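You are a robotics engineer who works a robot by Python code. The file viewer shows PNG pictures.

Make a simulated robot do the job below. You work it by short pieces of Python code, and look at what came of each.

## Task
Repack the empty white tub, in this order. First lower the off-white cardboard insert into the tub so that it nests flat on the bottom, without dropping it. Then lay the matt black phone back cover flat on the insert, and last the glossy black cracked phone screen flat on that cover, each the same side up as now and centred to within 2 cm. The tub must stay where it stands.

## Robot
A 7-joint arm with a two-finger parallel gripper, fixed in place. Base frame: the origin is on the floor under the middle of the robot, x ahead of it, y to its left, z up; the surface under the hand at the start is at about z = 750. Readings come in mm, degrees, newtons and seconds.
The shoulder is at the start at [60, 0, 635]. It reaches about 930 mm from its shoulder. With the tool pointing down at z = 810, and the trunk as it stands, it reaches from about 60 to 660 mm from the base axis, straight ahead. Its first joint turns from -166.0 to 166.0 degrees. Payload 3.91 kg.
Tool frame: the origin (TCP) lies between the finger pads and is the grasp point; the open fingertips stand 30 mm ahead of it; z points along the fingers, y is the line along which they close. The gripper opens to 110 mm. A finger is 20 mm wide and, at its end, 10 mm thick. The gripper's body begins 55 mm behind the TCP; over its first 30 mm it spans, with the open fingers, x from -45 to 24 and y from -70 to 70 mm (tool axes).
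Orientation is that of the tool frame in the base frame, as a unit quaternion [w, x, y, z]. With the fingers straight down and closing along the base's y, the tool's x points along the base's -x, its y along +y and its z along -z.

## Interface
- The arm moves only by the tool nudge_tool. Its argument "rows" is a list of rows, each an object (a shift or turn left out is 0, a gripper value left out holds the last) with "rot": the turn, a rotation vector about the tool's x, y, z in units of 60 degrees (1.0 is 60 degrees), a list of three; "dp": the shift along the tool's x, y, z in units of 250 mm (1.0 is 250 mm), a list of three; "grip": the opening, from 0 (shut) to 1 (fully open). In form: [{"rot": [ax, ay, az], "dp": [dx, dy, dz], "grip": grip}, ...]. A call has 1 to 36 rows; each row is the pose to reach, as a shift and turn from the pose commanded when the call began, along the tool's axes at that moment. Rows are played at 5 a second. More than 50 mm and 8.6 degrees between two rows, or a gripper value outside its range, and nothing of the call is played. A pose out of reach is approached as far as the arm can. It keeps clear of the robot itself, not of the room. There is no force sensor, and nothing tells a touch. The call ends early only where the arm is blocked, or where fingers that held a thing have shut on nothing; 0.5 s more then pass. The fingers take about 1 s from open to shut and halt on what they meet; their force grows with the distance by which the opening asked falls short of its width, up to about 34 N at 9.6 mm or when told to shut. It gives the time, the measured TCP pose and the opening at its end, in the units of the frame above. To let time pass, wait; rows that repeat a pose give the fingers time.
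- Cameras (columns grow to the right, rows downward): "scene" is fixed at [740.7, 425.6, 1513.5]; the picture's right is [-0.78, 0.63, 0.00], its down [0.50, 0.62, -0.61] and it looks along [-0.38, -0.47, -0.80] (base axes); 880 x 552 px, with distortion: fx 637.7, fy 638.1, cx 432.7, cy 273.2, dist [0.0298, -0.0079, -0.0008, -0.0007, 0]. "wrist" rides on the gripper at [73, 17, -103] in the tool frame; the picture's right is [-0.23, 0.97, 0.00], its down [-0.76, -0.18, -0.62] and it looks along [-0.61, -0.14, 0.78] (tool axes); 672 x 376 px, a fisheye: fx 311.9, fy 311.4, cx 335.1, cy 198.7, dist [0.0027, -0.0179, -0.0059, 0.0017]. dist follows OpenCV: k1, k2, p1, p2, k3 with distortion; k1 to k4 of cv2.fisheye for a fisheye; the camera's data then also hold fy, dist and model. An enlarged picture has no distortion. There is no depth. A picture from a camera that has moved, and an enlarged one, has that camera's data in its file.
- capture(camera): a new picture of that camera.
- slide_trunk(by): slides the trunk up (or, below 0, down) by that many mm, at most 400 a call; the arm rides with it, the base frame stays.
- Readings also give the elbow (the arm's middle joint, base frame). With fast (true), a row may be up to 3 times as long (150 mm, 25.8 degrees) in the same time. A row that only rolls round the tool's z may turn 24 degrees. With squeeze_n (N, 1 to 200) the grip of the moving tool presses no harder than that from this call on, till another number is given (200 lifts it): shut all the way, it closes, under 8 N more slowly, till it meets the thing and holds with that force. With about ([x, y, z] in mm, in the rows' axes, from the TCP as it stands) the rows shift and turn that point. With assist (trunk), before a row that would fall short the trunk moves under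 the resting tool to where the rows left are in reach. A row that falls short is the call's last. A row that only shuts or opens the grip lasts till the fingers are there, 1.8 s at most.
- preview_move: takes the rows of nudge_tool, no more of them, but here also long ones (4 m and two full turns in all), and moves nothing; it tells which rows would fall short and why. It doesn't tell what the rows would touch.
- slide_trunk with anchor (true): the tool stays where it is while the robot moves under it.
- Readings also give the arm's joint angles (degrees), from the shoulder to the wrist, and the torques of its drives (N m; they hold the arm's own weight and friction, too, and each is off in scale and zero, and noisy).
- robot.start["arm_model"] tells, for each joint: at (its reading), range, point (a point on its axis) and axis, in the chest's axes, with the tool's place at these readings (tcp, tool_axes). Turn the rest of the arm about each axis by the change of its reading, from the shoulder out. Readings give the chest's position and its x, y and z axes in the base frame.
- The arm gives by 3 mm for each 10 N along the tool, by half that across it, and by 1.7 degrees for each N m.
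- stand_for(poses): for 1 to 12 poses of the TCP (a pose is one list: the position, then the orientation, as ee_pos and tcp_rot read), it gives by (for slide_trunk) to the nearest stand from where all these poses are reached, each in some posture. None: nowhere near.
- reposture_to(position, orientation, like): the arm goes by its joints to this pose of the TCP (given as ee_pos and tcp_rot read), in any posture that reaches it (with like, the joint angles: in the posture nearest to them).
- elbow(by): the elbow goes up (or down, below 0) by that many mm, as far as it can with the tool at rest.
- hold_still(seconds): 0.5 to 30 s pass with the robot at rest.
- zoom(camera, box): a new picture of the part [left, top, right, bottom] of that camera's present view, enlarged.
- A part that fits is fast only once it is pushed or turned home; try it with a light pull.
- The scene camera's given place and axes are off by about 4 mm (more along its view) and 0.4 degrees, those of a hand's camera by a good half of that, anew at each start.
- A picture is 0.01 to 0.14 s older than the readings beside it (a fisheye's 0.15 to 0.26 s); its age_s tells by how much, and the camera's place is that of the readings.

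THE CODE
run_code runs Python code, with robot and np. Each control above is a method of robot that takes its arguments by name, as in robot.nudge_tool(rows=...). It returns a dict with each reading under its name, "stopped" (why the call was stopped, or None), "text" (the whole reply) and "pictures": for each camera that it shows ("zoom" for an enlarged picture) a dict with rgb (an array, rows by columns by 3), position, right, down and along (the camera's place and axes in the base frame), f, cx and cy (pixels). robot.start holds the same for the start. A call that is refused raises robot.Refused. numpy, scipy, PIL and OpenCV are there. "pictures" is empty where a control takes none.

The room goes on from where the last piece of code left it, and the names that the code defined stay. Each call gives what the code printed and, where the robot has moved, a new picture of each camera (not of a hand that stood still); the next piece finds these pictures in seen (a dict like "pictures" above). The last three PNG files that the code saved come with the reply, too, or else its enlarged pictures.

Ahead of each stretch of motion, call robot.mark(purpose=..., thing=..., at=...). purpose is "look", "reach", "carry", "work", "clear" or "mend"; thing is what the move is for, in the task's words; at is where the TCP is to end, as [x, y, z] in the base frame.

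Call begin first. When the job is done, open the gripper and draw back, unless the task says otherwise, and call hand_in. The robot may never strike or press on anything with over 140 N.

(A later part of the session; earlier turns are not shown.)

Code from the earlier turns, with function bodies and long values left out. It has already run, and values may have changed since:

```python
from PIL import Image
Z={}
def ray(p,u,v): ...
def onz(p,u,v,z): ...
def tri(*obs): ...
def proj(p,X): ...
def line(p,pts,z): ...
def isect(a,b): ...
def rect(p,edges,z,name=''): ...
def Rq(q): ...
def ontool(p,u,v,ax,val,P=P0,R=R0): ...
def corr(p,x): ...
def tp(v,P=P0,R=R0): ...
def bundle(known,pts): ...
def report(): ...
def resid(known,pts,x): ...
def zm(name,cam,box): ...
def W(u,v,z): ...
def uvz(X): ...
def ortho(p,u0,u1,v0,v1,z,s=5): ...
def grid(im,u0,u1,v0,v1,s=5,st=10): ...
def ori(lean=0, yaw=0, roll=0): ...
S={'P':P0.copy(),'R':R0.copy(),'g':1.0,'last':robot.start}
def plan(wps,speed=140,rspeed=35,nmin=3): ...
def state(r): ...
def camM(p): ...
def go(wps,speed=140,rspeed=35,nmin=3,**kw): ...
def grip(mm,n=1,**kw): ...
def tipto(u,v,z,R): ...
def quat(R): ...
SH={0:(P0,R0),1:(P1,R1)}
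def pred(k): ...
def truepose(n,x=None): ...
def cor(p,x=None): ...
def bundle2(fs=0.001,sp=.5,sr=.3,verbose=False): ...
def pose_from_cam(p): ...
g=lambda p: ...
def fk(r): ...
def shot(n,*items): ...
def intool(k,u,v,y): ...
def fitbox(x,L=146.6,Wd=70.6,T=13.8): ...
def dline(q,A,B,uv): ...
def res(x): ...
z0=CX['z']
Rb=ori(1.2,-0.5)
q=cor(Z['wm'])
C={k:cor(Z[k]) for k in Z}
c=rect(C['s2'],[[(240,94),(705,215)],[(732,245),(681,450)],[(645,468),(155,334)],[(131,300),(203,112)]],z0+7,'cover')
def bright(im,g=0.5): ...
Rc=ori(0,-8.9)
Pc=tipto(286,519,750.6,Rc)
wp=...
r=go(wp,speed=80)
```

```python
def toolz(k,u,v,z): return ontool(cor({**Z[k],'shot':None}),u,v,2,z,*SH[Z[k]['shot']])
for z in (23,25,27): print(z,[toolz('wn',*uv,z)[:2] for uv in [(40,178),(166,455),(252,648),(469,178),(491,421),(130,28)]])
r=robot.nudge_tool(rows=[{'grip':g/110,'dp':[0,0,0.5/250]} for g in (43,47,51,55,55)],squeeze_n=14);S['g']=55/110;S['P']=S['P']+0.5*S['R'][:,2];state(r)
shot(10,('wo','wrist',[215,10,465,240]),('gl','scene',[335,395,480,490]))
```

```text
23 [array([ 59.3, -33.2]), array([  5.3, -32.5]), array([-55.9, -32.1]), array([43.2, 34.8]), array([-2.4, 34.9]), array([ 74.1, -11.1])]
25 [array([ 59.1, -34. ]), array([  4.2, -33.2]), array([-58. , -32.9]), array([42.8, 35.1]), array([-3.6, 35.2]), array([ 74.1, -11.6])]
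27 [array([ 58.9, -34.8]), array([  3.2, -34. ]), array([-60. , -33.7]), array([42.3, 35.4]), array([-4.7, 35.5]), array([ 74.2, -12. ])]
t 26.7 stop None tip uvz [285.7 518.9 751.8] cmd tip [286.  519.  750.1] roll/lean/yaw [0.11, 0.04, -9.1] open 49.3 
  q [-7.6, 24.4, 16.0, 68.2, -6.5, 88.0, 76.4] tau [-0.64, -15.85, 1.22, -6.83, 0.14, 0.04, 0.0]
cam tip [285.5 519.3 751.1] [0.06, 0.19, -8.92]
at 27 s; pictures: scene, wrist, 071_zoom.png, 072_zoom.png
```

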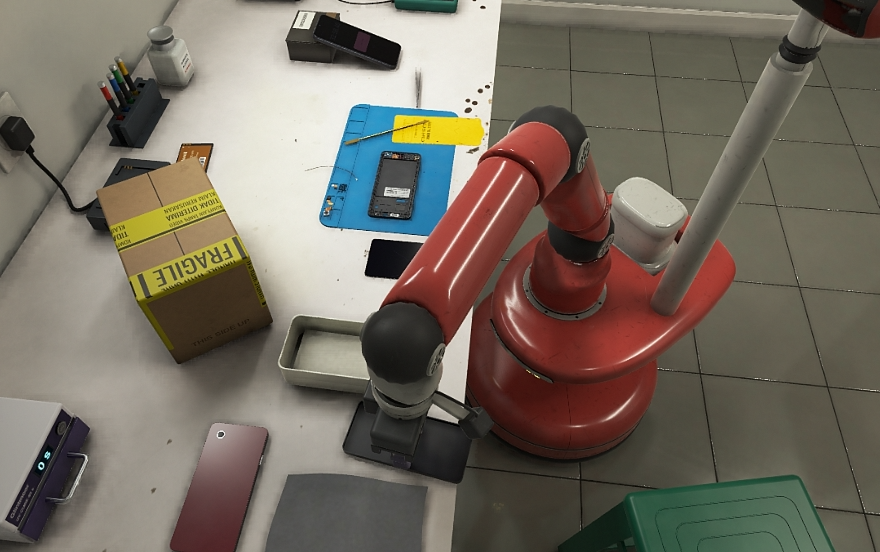

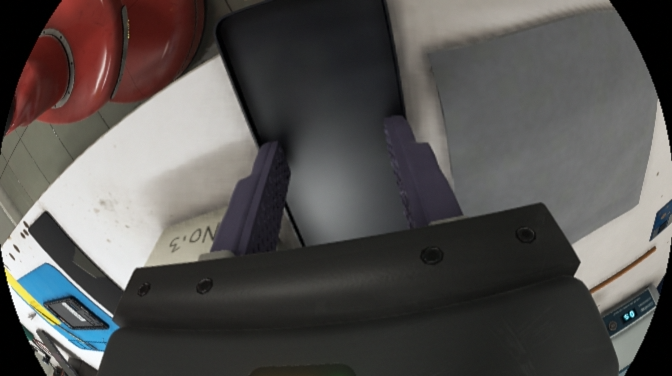

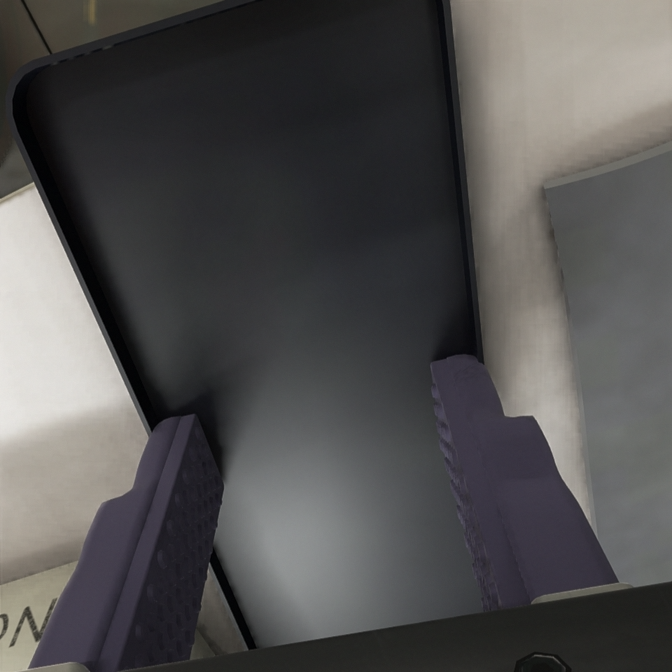

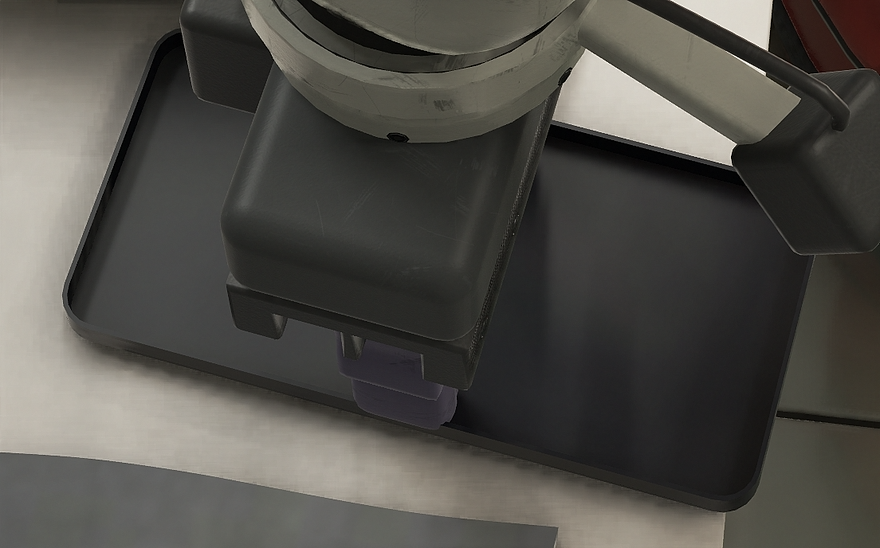

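```python
robot.mark(purpose='carry',thing='matt black phone back cover',at=tipto(375,421,767,ori()).tolist())
r=go([(tipto(286,519,765,Rc),Rc)],speed=40)
shot(11,('wp','wrist',[215,10,465,240]),('gm','scene',[335,395,480,490]),('gn','scene',[260,295,430,402]))
q=cor(Z['gj'])
c=rect(q,[[(215,104),(530,140)],[(786,215),(745,415)],[(635,437),(135,372)],[(105,340),(170,130)]],z0+44,'tub inner');print(uvz(np.c_[c,np.zeros(4)]))
```

```text
t 27.7 stop None tip uvz [285.2 518.5 764.8] cmd tip [286. 519. 765.] roll/lean/yaw [0.06, 0.15, -8.9] open 49.3 
  q [-7.9, 24.4, 15.9, 65.7, -6.5, 90.6, 76.3] tau [-0.82, -17.48, 1.26, -7.76, 0.06, 0.01, 0.07]
cam tip [285.1 518.6 765.5] [-0.0, 0.21, -8.98]
tub inner 793.6737443327542 c [563.2  30.8] sides [159.9  79.4 157.8  77.8] ang [134.   42.5 133.5  44.1]
[[295.3 382.1   0. ]
 [298.7 461.4   0. ]
 [456.4 457.2   0. ]
 [455.2 379.4   0. ]]
at 28 s; pictures: scene, wrist, 075_zoom.png, 076_zoom.png, 077_zoom.png
```

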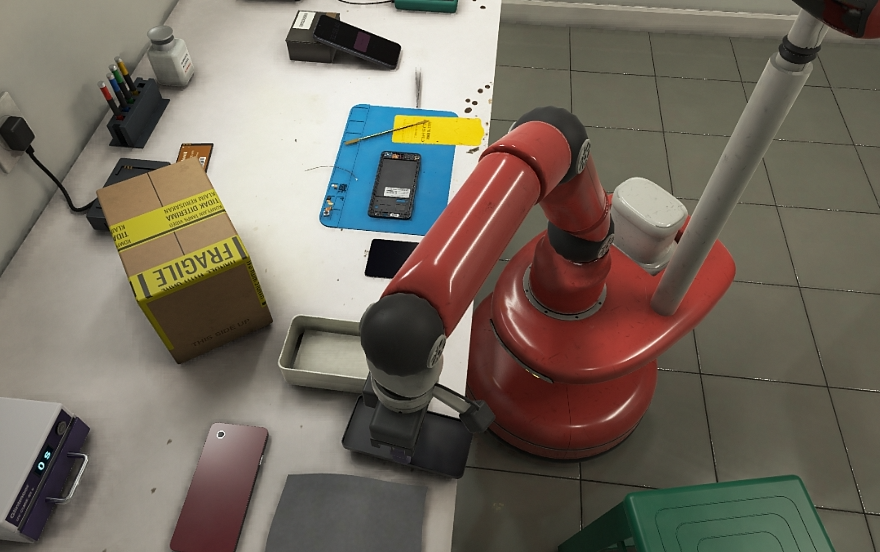

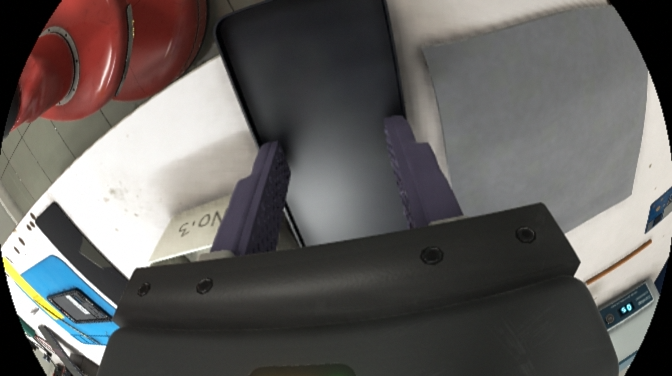

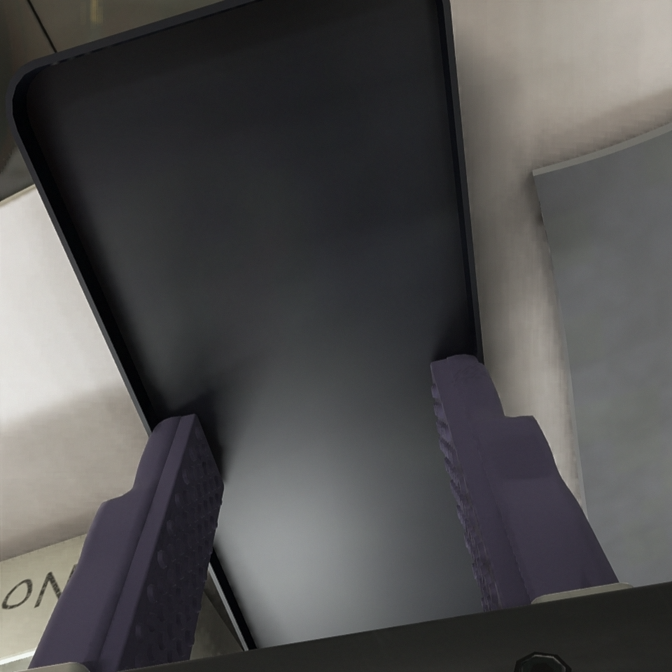

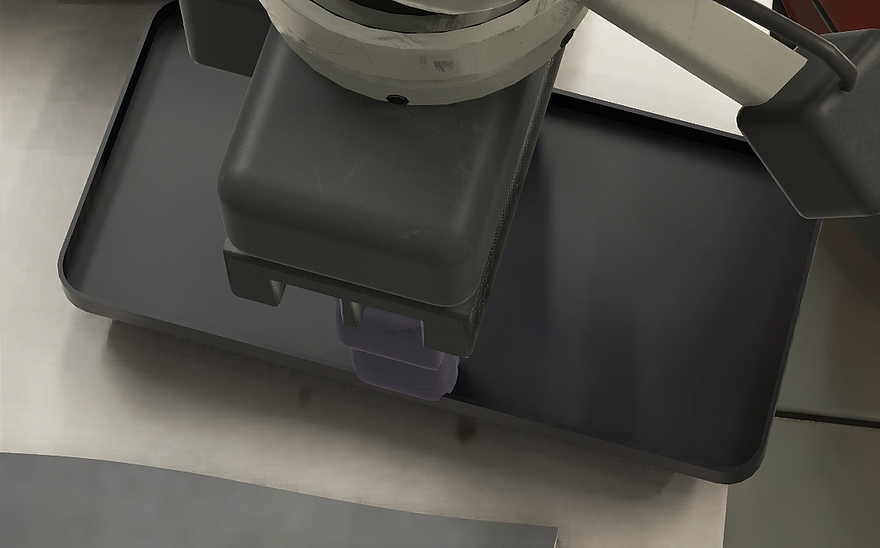

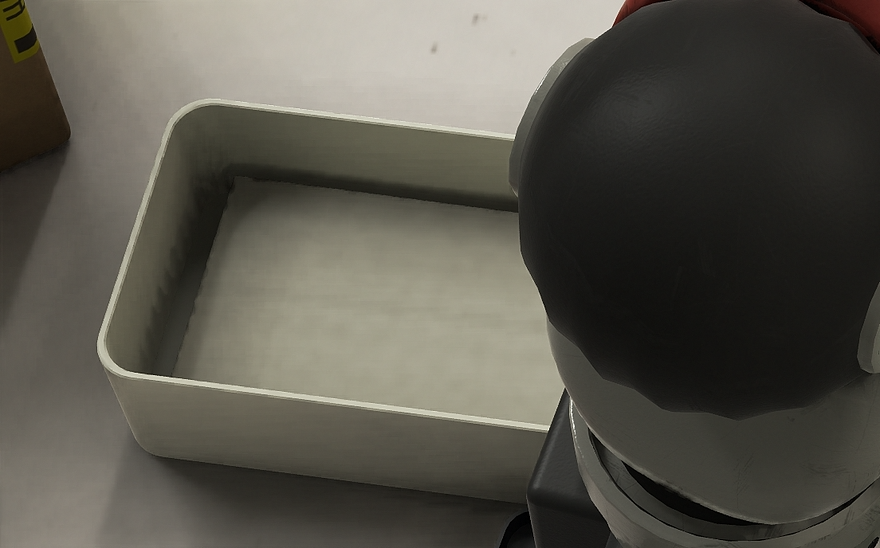

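```python
Rt=ori(0,-1.4)
r=go([(tipto(287,518,801,Rc),Rc),(tipto(305,498,815,ori(0,-7.5)),ori(0,-7.5)),(tipto(360,438,814,ori(0,-2.5)),ori(0,-2.5)),(tipto(376,422.5,800,Rt),Rt)],speed=85)
shot(12,('wq','wrist',[195,0,465,240]),('go','scene',[260,295,430,402]))
q=cor(Z['wq'])
grid(bright(ortho(q,285,395,370,470,z0+44,7),.7),285,395,370,470,7,5).save('a.png')
grid(bright(ortho(cor(Z['go']),285,465,370,470,z0+44,5),.7),285,465,370,470,5,5).save('b.png')
Image.fromarray(Z['wq']['rgb']).save('c.png')
```

```text
t 31.2 stop None tip uvz [376.5 420.5 800.6] cmd tip [376.  422.5 800. ] roll/lean/yaw [-0.24, 0.27, -1.67] open 49.3 
  q [5.5, 19.9, 13.1, 66.5, -4.2, 94.2, 53.1] tau [-0.32, -16.27, 0.79, -7.55, 0.12, -0.06, -0.02]
cam tip [376.1 420.1 799.9] [-0.16, 0.39, -1.57]
at 31 s; pictures: scene, wrist, a.png, b.png, c.png
```

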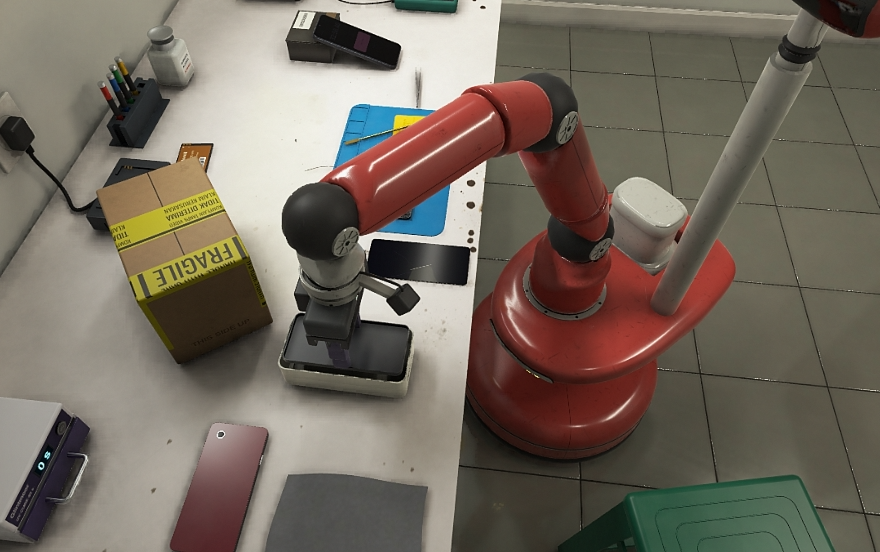

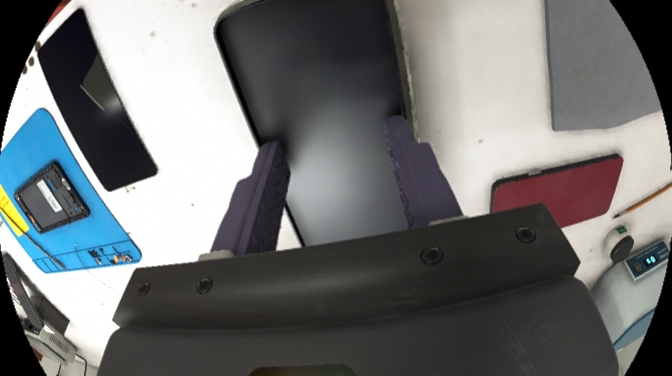

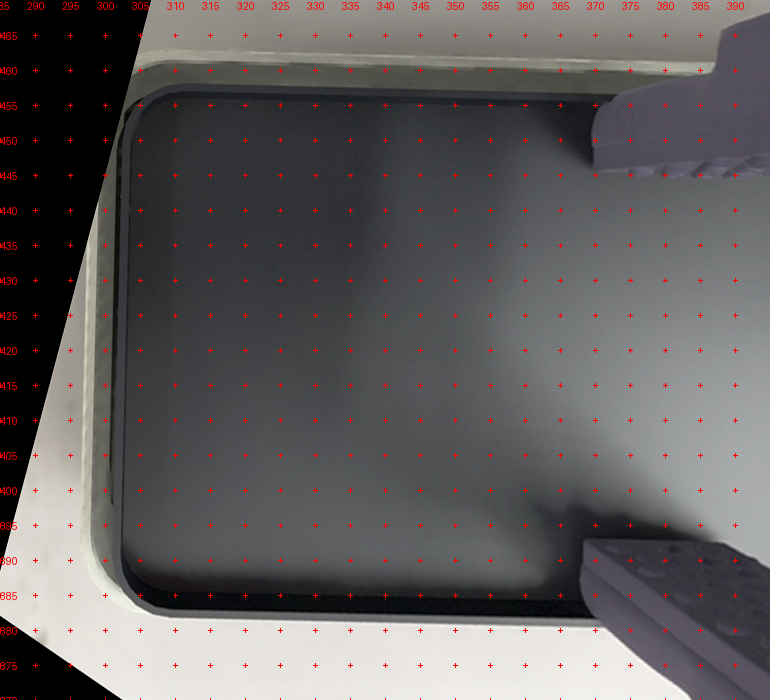

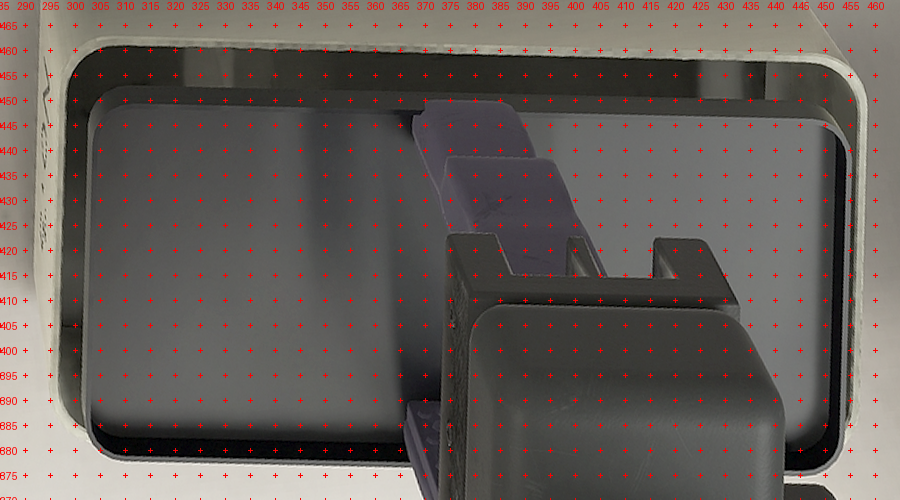

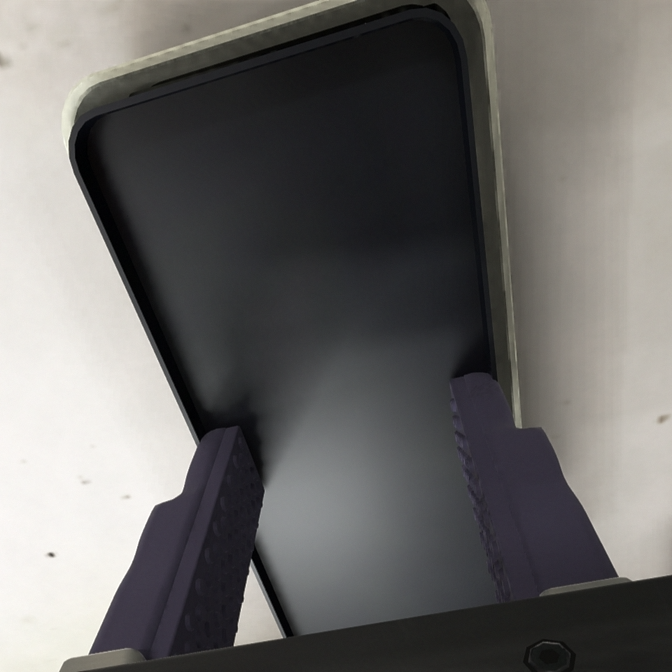

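```python
Rt=ori(-0.15,-1.05)
r=go([(tipto(375.2,423.4,792,Rt),Rt),(tipto(374.6,423.4,766.8,Rt),Rt)],speed=28)
shot(13,('wr','wrist',[195,0,465,240]),('gp','scene',[260,295,430,402]))
q=cor(Z['wr'])
grid(bright(ortho(q,285,395,370,470,771.3,7),.7),285,395,370,470,7,5).save('a.png')
Image.fromarray(Z['gp']['rgb']).save('b.png')
Image.fromarray(Z['wr']['rgb']).save('c.png')
```

```text
t 33.3 stop None tip uvz [374.4 422.8 769. ] cmd tip [374.6 423.4 766.8] roll/lean/yaw [-0.12, -0.3, -1.16] open 49.3 
  q [7.7, 19.1, 16.5, 73.3, -5.5, 88.1, 54.1] tau [-0.79, -14.77, 1.28, -7.77, 0.17, 0.05, 0.01]
cam tip [373.9 423.  767.3] [-0.12, 0.01, -1.12]
at 33 s; pictures: scene, wrist, a.png, b.png, c.png
```

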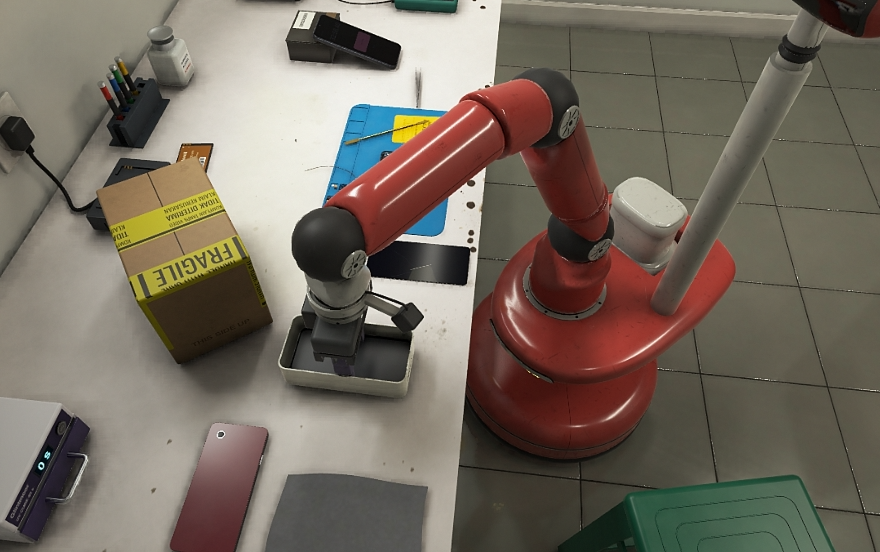

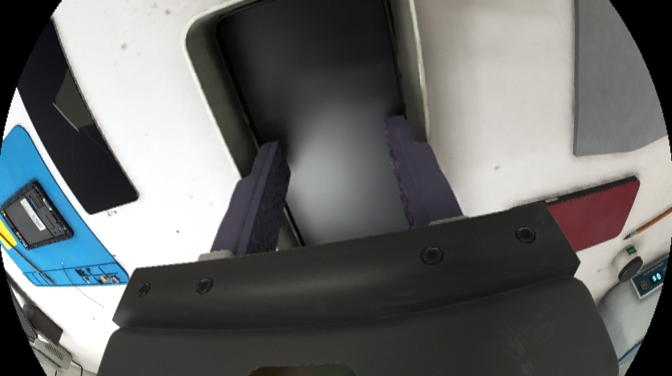

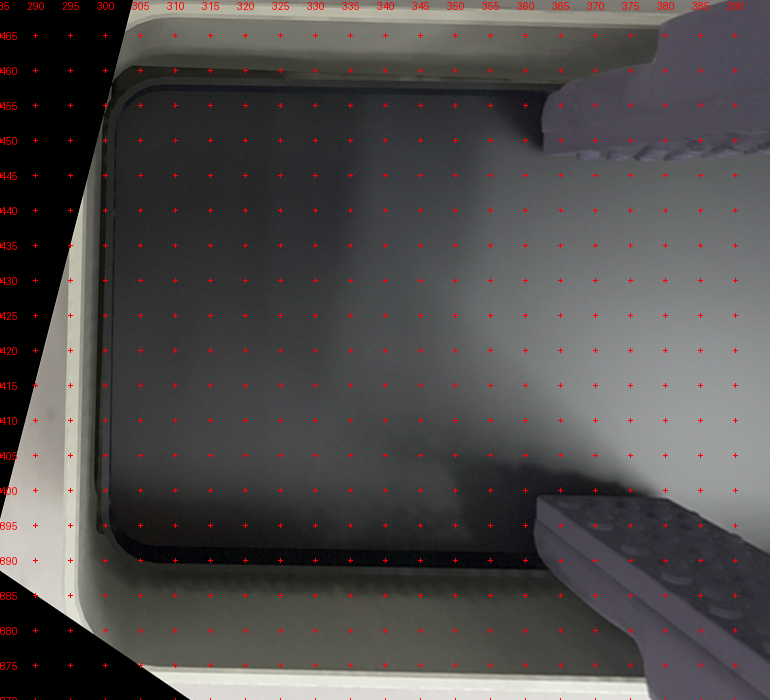

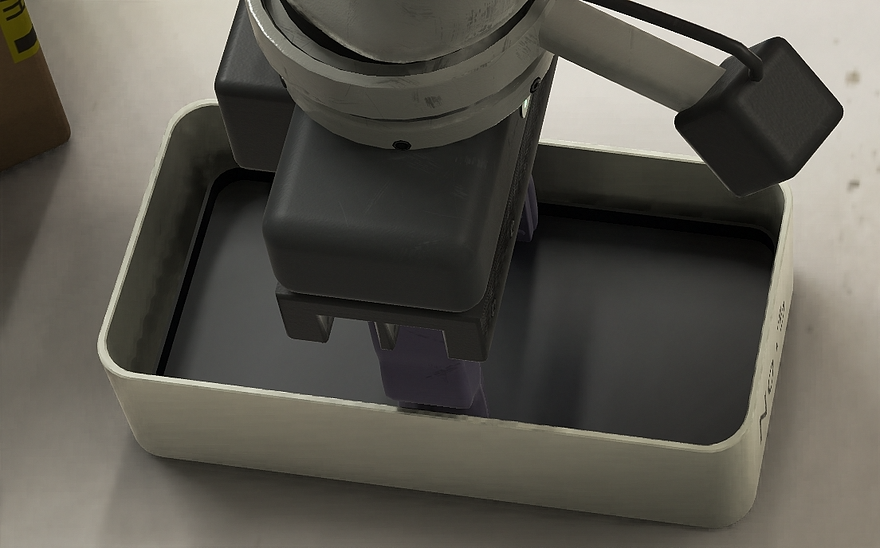

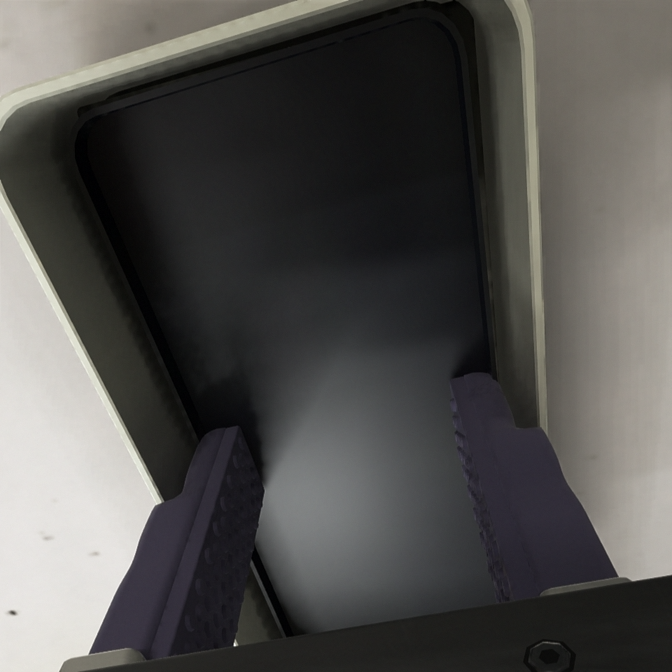

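```python
r=go([(tipto(374.6,423.4,765.7,Rt),Rt)],speed=10,nmin=2)
robot.mark(purpose='clear',thing='matt black phone back cover',at=tipto(374,422,812,Rt).tolist())
r=grip(42)
Rs=ori(-0.3,-0.1);Ps=tipto(244.5,240.3,750,Rs)
robot.mark(purpose='reach',thing='glossy black cracked phone screen',at=Ps.tolist())
wp=[(tipto(374,422.5,802,Rt),Rt,42),(tipto(350,388,825,Rt),Rt,46),(tipto(262,265,805,Rs),Rs,84),(tipto(244.5,240.3,762,Rs),Rs,84)]
r=go(wp,speed=130)
shot(14,('ws','wrist',[195,50,465,240]),('gq','scene',[260,295,430,402]),('gr','scene',[360,220,500,307]))
```

```text
t 33.8 stop None tip uvz [374.3 423.1 768.8] cmd tip [374.6 423.4 765.7] roll/lean/yaw [-0.02, -0.26, -1.16] open 49.3 
  q [7.7, 19.2, 16.5, 73.2, -5.5, 88.1, 54.1] tau [-0.51, -14.38, 1.02, -7.09, 0.09, -0.18, 0.01]
t 34.6 stop None tip uvz [374.1 422.4 767.5] cmd tip [374.6 423.4 765.7] roll/lean/yaw [0.0, 0.0, -1.05] open 42.4 
  q [7.8, 19.2, 16.5, 73.3, -5.2, 88.0, 54.0] tau [-0.67, -14.21, 0.65, -7.08, 0.08, -0.04, 0.03]
t 38.5 stop None tip uvz [244.2 241.4 762.7] cmd tip [244.5 240.3 762. ] roll/lean/yaw [0.18, -0.42, -0.28] open 83.8 
  q [13.5, -16.2, 9.7, 113.4, 2.6, 82.2, 40.8] tau [-0.57, -3.22, -0.06, -7.9, 0.01, 0.1, 0.05]
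cam tip [244.8 240.9 762.2] [0.04, -0.23, -0.25]
at 38 s; pictures: scene, wrist, 090_zoom.png, 091_zoom.png, 092_zoom.png
```

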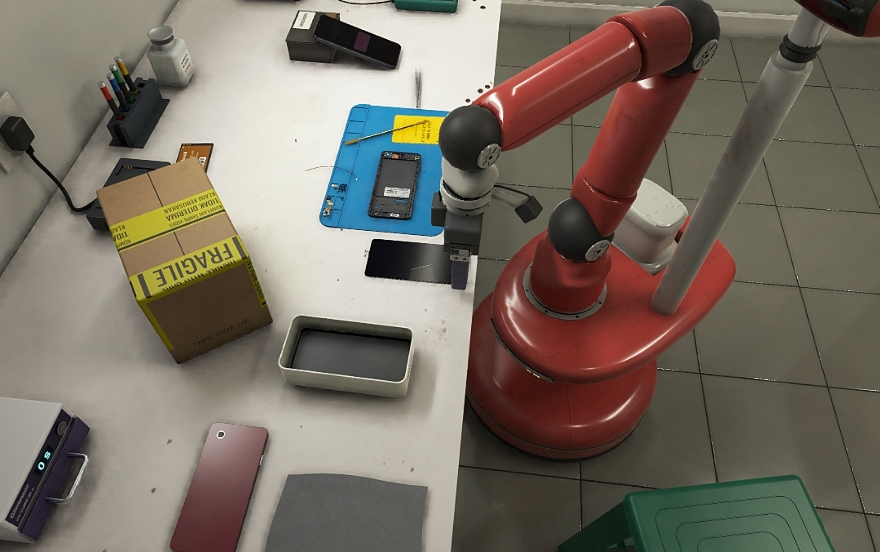

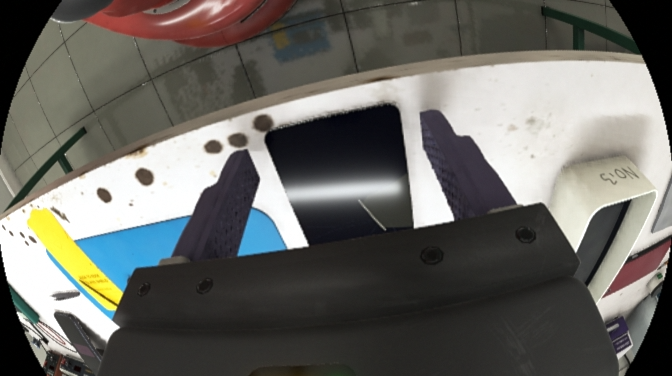

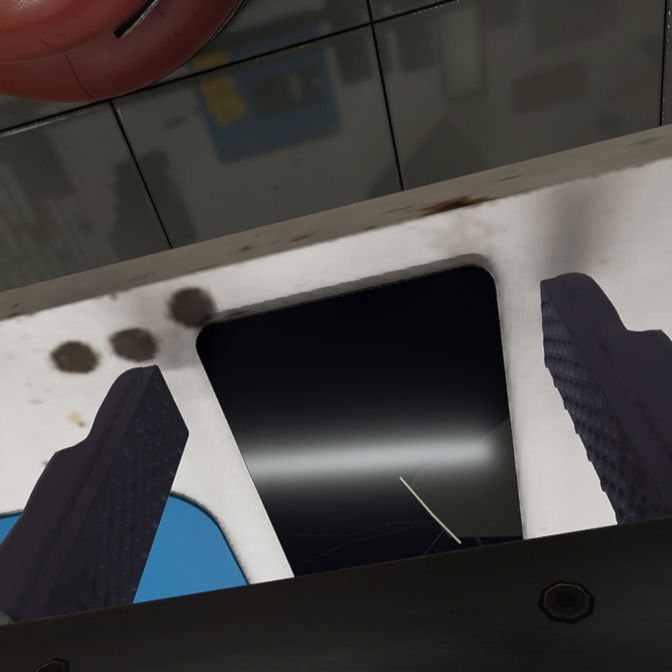

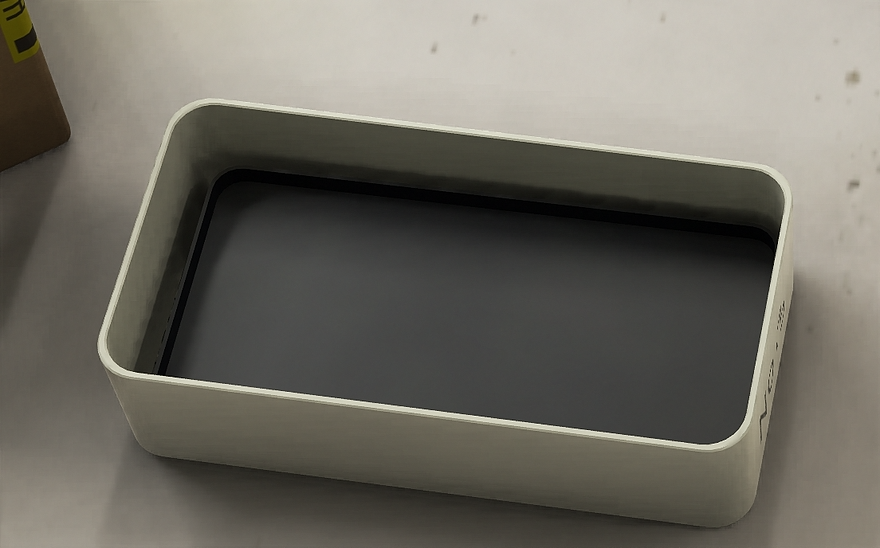

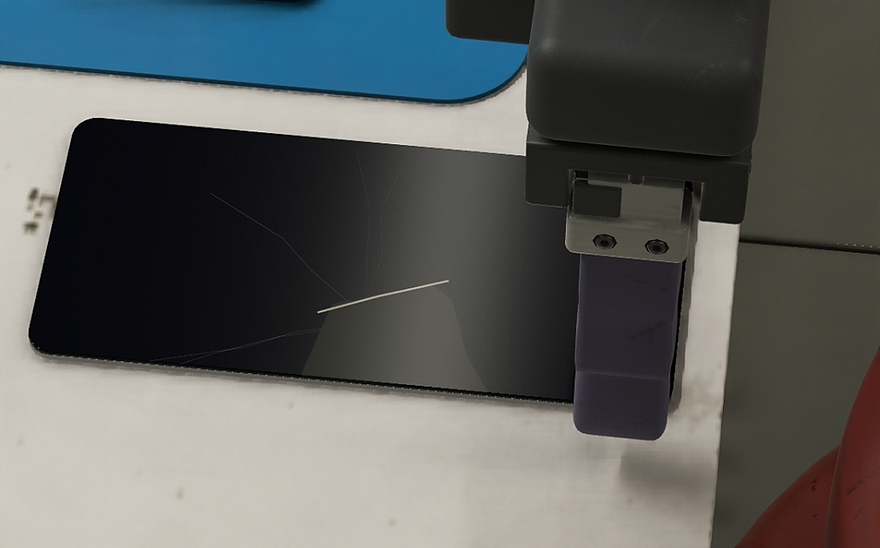

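```python
for z in (38,40,42): print(z,[toolz('ws',*uv,z)[:2] for uv in [(200,358),(294,577),(497,290),(523,537),(230,321),(460,267)]])
q=cor(Z['ws']);print([uvz(onz(q,*uv,752.6)) for uv in [(200,358),(294,577),(497,290),(523,537),(230,321),(460,267),(401,478),(460,542)]])
print([toolz('ws',*uv,29.5)[:2] for uv in [(157,366),(188,433),(541,281),(545,361)]])
q=cor(Z['gq'])
c=rect(q,[[(215,104),(755,168)],[(783,210),(746,410)],[(700,444),(135,372)],[(106,340),(171,135)]],z0+44,'tub inner');print(uvz(np.c_[c,np.zeros(4)]))
grid(bright(ortho(q,285,465,370,470,771.5,5),.5),285,465,370,470,5,5).save('a.png')
```

```text
38 [array([  5.2, -35.2]), array([-72. , -34.8]), array([ 6. , 34.2]), array([-71.1,  34.5]), array([ 12.5, -25.2]), array([13., 27.])]
40 [array([  4.3, -35.9]), array([-74.1, -35.6]), array([ 5.1, 34.5]), array([-73.1,  34.7]), array([ 11.7, -25.8]), array([12.2, 27.2])]
42 [array([  3.3, -36.7]), array([-76.2, -36.3]), array([ 4.1, 34.8]), array([-75.2,  35. ]), array([ 10.8, -26.4]), array([11.3, 27.3])]
[array([240.1, 205.2, 752.6]), array([318.6, 205.1, 752.6]), array([239.7, 275.4, 752.6]), array([318. , 275.3, 752.6]), array([232.8, 215.4, 752.6]), array([232.6, 268.1, 752.6]), array([287.5, 244.7, 752.6]), array([315.7, 257.1, 752.6])]
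[array([  9.6, -42.1]), array([ -9. , -42.2]), array([ 9.9, 42.1]), array([-9. , 41.9])]
tub inner 793.6737443327542 c [563.3  30.9] sides [158.   78.3 157.7  77.9] ang [133.7  43.5 133.6  43.7]
[[296.6 382.8   0. ]
 [298.6 461.    0. ]
 [456.3 457.2   0. ]
 [454.5 379.3   0. ]]
at 38 s; pictures: a.png
```

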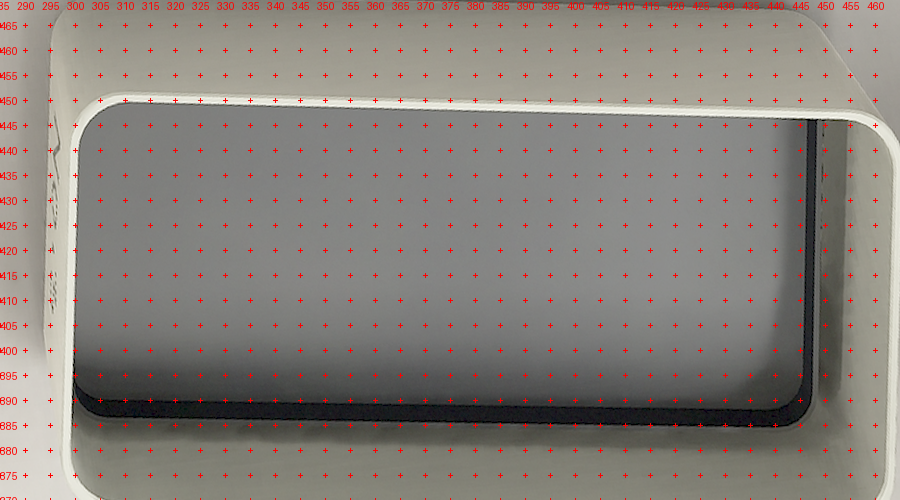

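```python
Rs=ori(-0.1,0)
r=go([(tipto(244.3,239.9,749.2,Rs),Rs,78)],speed=25,squeeze_n=14)
r=grip(0,squeeze_n=14)
shot(15,('wt','wrist',[215,70,465,240]),('gs','scene',[360,220,500,307]))
```

```text
t 39.6 stop None tip uvz [244.8 238.7 749.7] cmd tip [244.3 239.9 749.2] roll/lean/yaw [-0.21, -0.09, 0.23] open 77.8 
  q [13.4, -16.1, 9.5, 115.3, 2.7, 80.6, 40.0] tau [-0.55, -4.05, -0.2, -7.51, 0.09, -0.06, 0.0]
t 40.6 stop None tip uvz [245.2 239.  749.3] cmd tip [244.3 239.9 749.2] roll/lean/yaw [-0.06, -0.15, 0.23] open 70.4 
  q [13.4, -16.1, 9.5, 115.4, 2.7, 80.4, 40.0] tau [-0.86, -4.27, 0.08, -7.46, 0.07, 0.14, 0.07]
cam tip [244.9 238.8 750.4] [0.01, 0.17, 0.22]
at 41 s; pictures: scene, wrist, 096_zoom.png, 097_zoom.png
```

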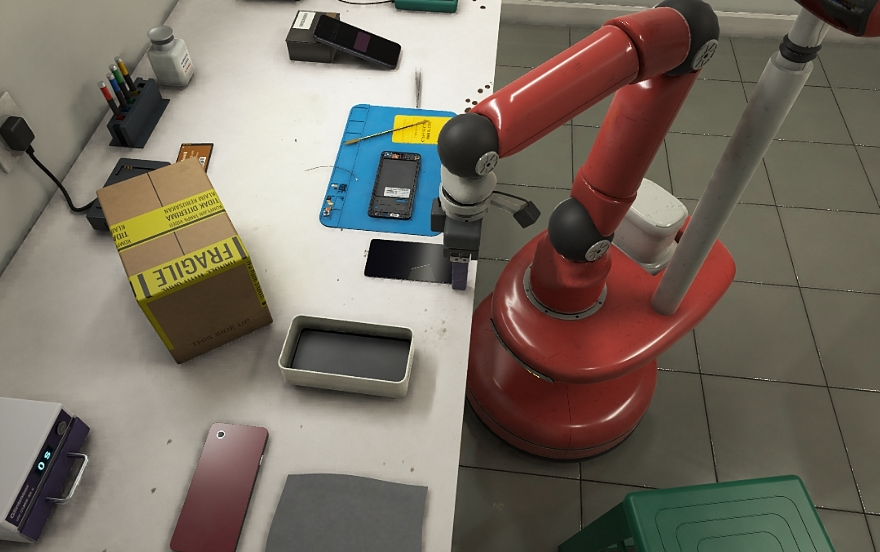

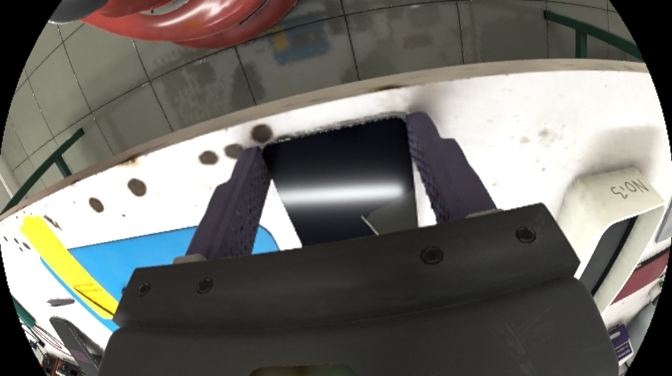

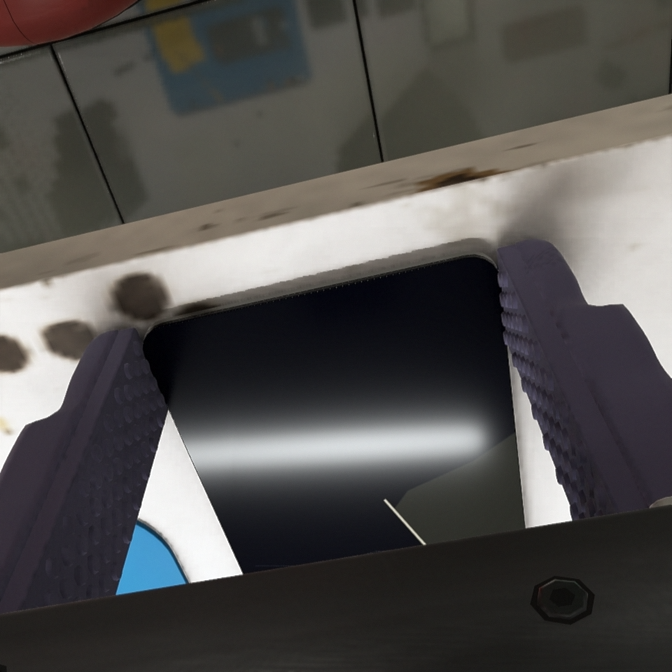

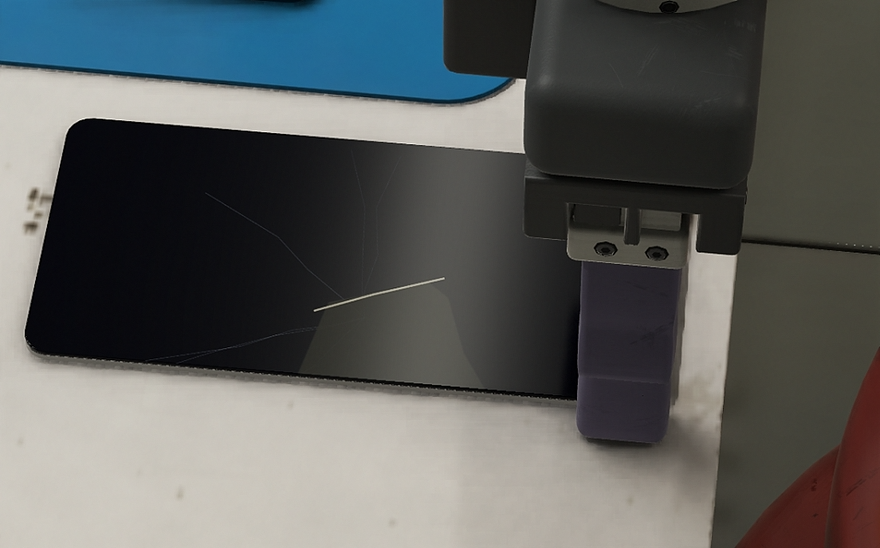

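```python
for z in (27,28,30): print(z,[toolz('wt',*uv,z)[:2] for uv in [(168,407),(243,573),(509,345),(526,526),(175,318),(465,255)]])
robot.mark(purpose='carry',thing='glossy black cracked phone screen',at=tipto(312,424,797,ori(9)).tolist())
r=go([(tipto(244.5,241,772,Rs),Rs)],speed=40)
shot(16,('wu','wrist',[215,70,465,240]),('gt','scene',[350,215,490,302]))
```

```text
27 [array([ -8. , -34.9]), array([-60.2, -34.5]), array([-9.4, 35.6]), array([-60.1,  35.8]), array([ 11.3, -26.2]), array([11.2, 29.2])]
28 [array([ -8.6, -35.3]), array([-61.3, -34.9]), array([-10.1,  35.8]), array([-61.1,  36. ]), array([ 10.8, -26.6]), array([10.7, 29.3])]
30 [array([ -9.8, -36.1]), array([-63.3, -35.7]), array([-11.3,  36.1]), array([-63.2,  36.3]), array([  9.8, -27.2]), array([ 9.8, 29.5])]
t 42.0 stop None tip uvz [243.8 240.6 772.9] cmd tip [244.5 241.  772. ] roll/lean/yaw [-0.11, -0.04, 0.23] open 70.4 
  q [13.3, -16.2, 9.5, 111.8, 2.8, 84.2, 40.4] tau [-0.77, -3.22, 0.02, -8.13, 0.1, 0.08, 0.06]
cam tip [242.4 240.8 772.1] [-0.05, 0.24, 0.13]
at 42 s; pictures: scene, wrist, 100_zoom.png, 101_zoom.png
```

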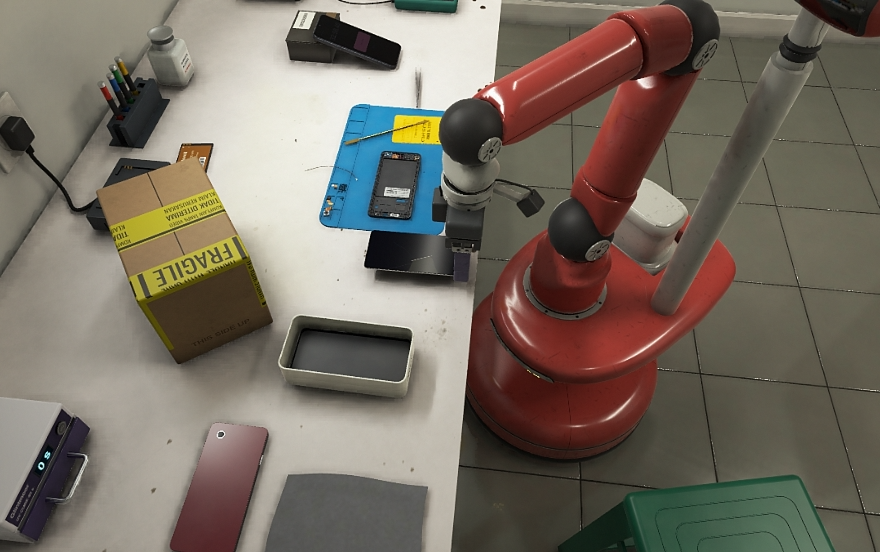

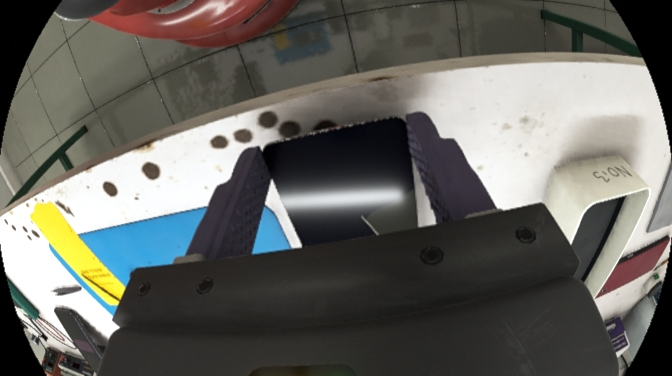

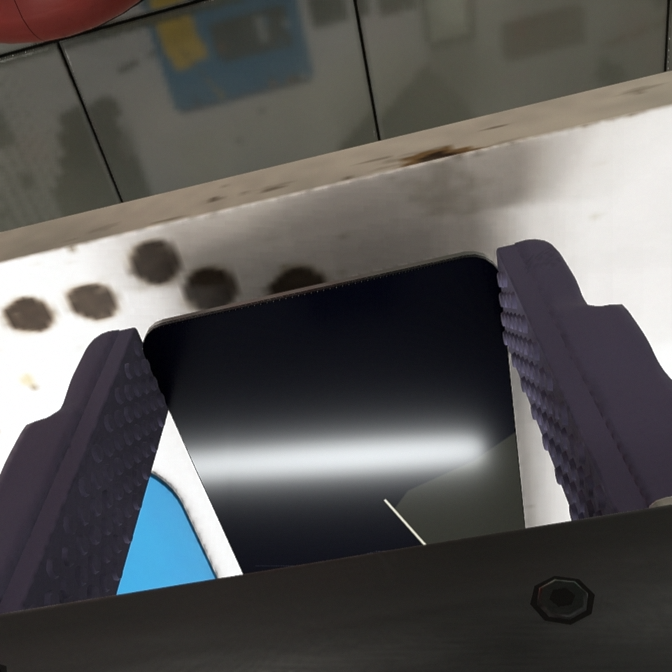

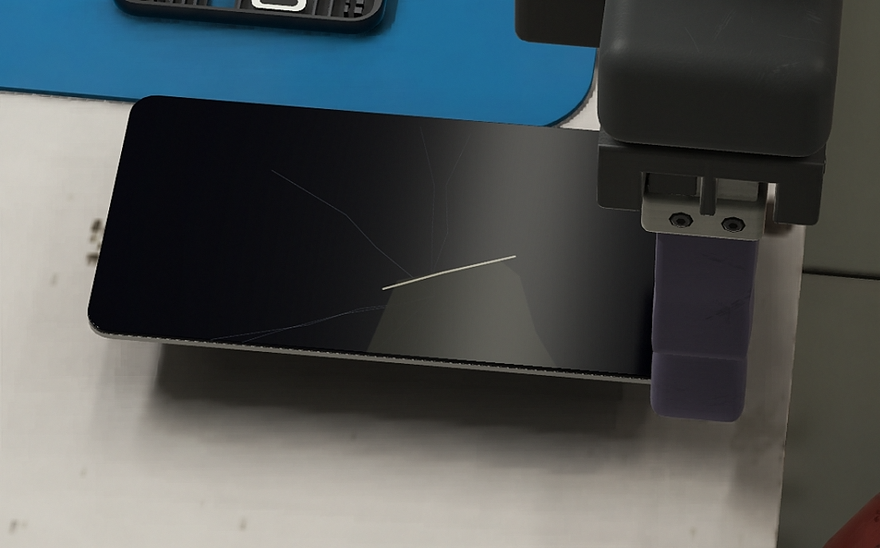

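```python
Rt=ori(0,-1.05)
r=go([(tipto(250,262,806,Rs),Rs),(tipto(272,325,817,ori(0,-.5)),ori(0,-.5)),(tipto(304,402,813,Rt),Rt),(tipto(312,424,800,Rt),Rt)],speed=85)
shot(17,('wv','wrist',[215,50,465,240]),('gu','scene',[260,295,430,402]))
q=cor(Z['wv']);print(uvz(q['position']))
grid(bright(ortho(q,285,395,370,470,z0+44,7),.7),285,395,370,470,7,5).save('a.png')
grid(bright(ortho(cor(Z['gu']),285,465,370,470,803,5),.7),285,465,370,470,5,5).save('b.png')
Image.fromarray(Z['wv']['rgb']).save('c.png')
```

```text
t 46.3 stop None tip uvz [310.8 424.1 800.6] cmd tip [312. 424. 800.] roll/lean/yaw [0.24, -0.27, -0.69] open 70.4 
  q [4.8, 13.1, 18.5, 76.2, -4.2, 90.9, 59.0] tau [-0.54, -13.75, 0.89, -7.93, 0.07, -0.07, 0.03]
cam tip [310.4 424.9 800.5] [0.08, -0.0, -0.75]
[239.5 442.  931.2]
at 46 s; pictures: scene, wrist, a.png, b.png, c.png
```

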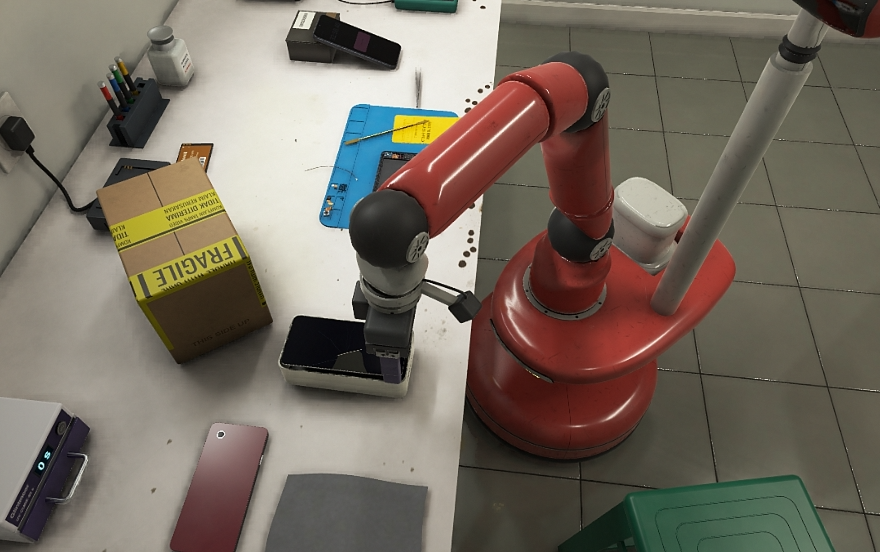

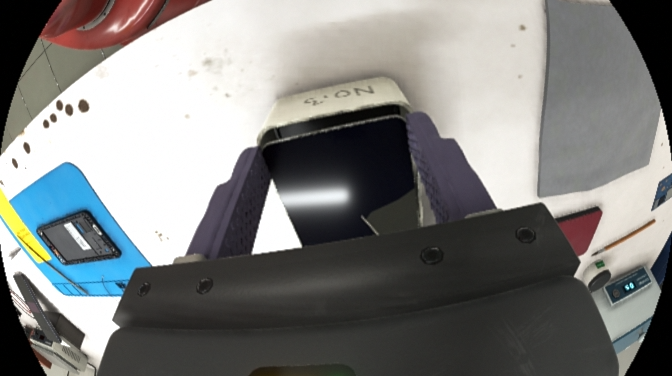

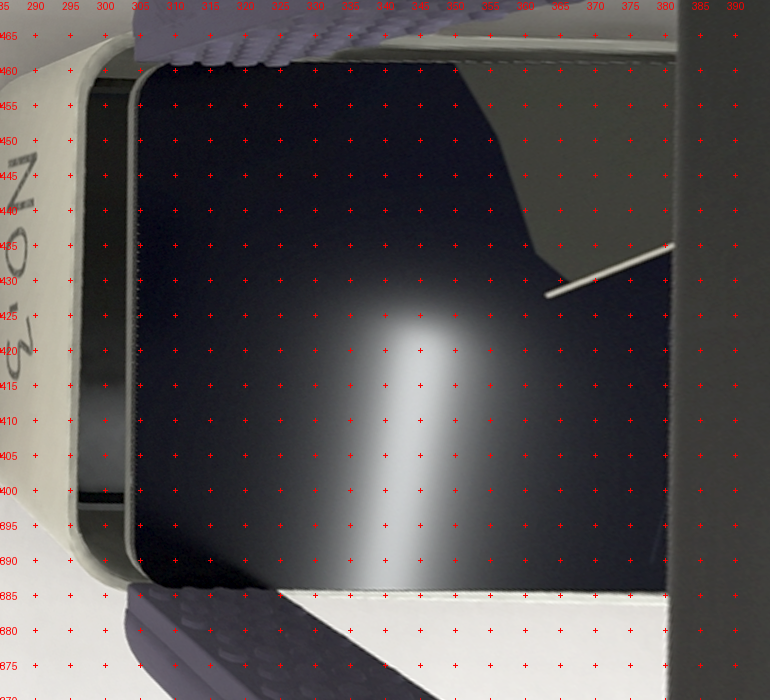

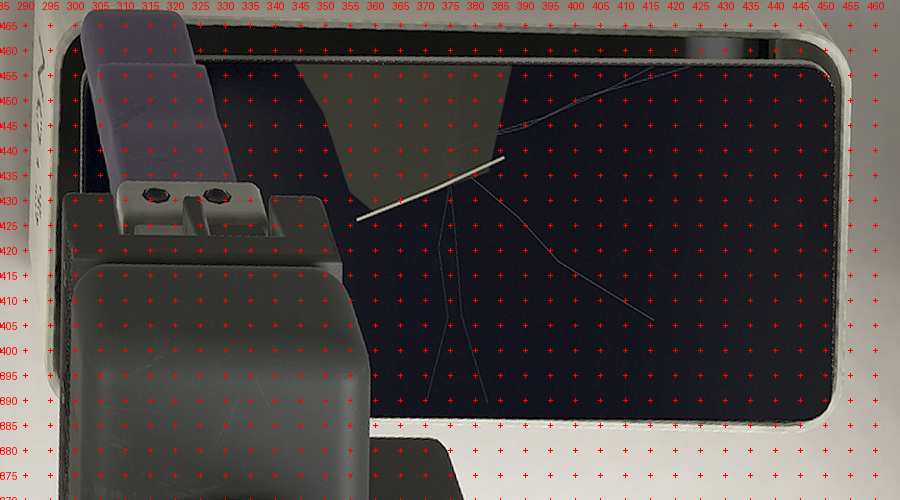

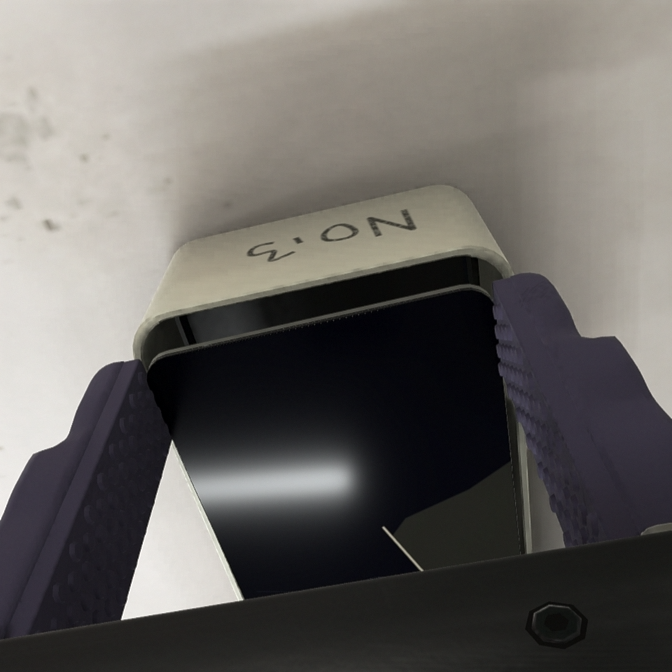

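```python
print(toolz('wt',385,500,27.5),toolz('wv',383,527,27.5))
Rt=ori(8.8,-1.55)
r=go([(tipto(310.9,423.8,796.7,Rt),Rt)],speed=15,rspeed=7)
shot(18,('ww','wrist',[215,50,465,240]),('gv','scene',[260,295,430,402]))
q=cor(Z['ww']);print(uvz(q['position']))
P,R=SH[18];print('far bottom',uvz(tp([-140,0,30],P,R)),'near bottom',uvz(tp([10.3,0,30],P,R)))
grid(bright(ortho(q,285,395,370,470,z0+44,7),.7),285,395,370,470,7,5).save('a.png')
grid(bright(ortho(cor(Z['gv']),285,465,370,470,771.5,5),.5),285,465,370,470,5,5).save('b.png')
Image.fromarray(bright(Z['gv']['rgb'],.7)).save('c.png')
```

```text
[-44.6   4.6  27.5] [-44.5   4.5  27.5]
t 48.6 stop None tip uvz [310.6 423.8 797.4] cmd tip [310.9 423.8 796.7] roll/lean/yaw [0.12, 8.99, -1.54] open 70.4 
  q [7.1, 16.7, 18.3, 72.3, 2.3, 96.6, 57.4] tau [-0.95, -14.43, 1.05, -7.93, 0.14, 0.16, 0.06]
cam tip [311.  423.8 798.5] [0.03, 9.11, -1.69]
[262.  441.9 938.8]
far bottom [449.2 419.7 776.3] near bottom [300.8 424.1 800.2]
at 49 s; pictures: scene, wrist, a.png, b.png, c.png
```

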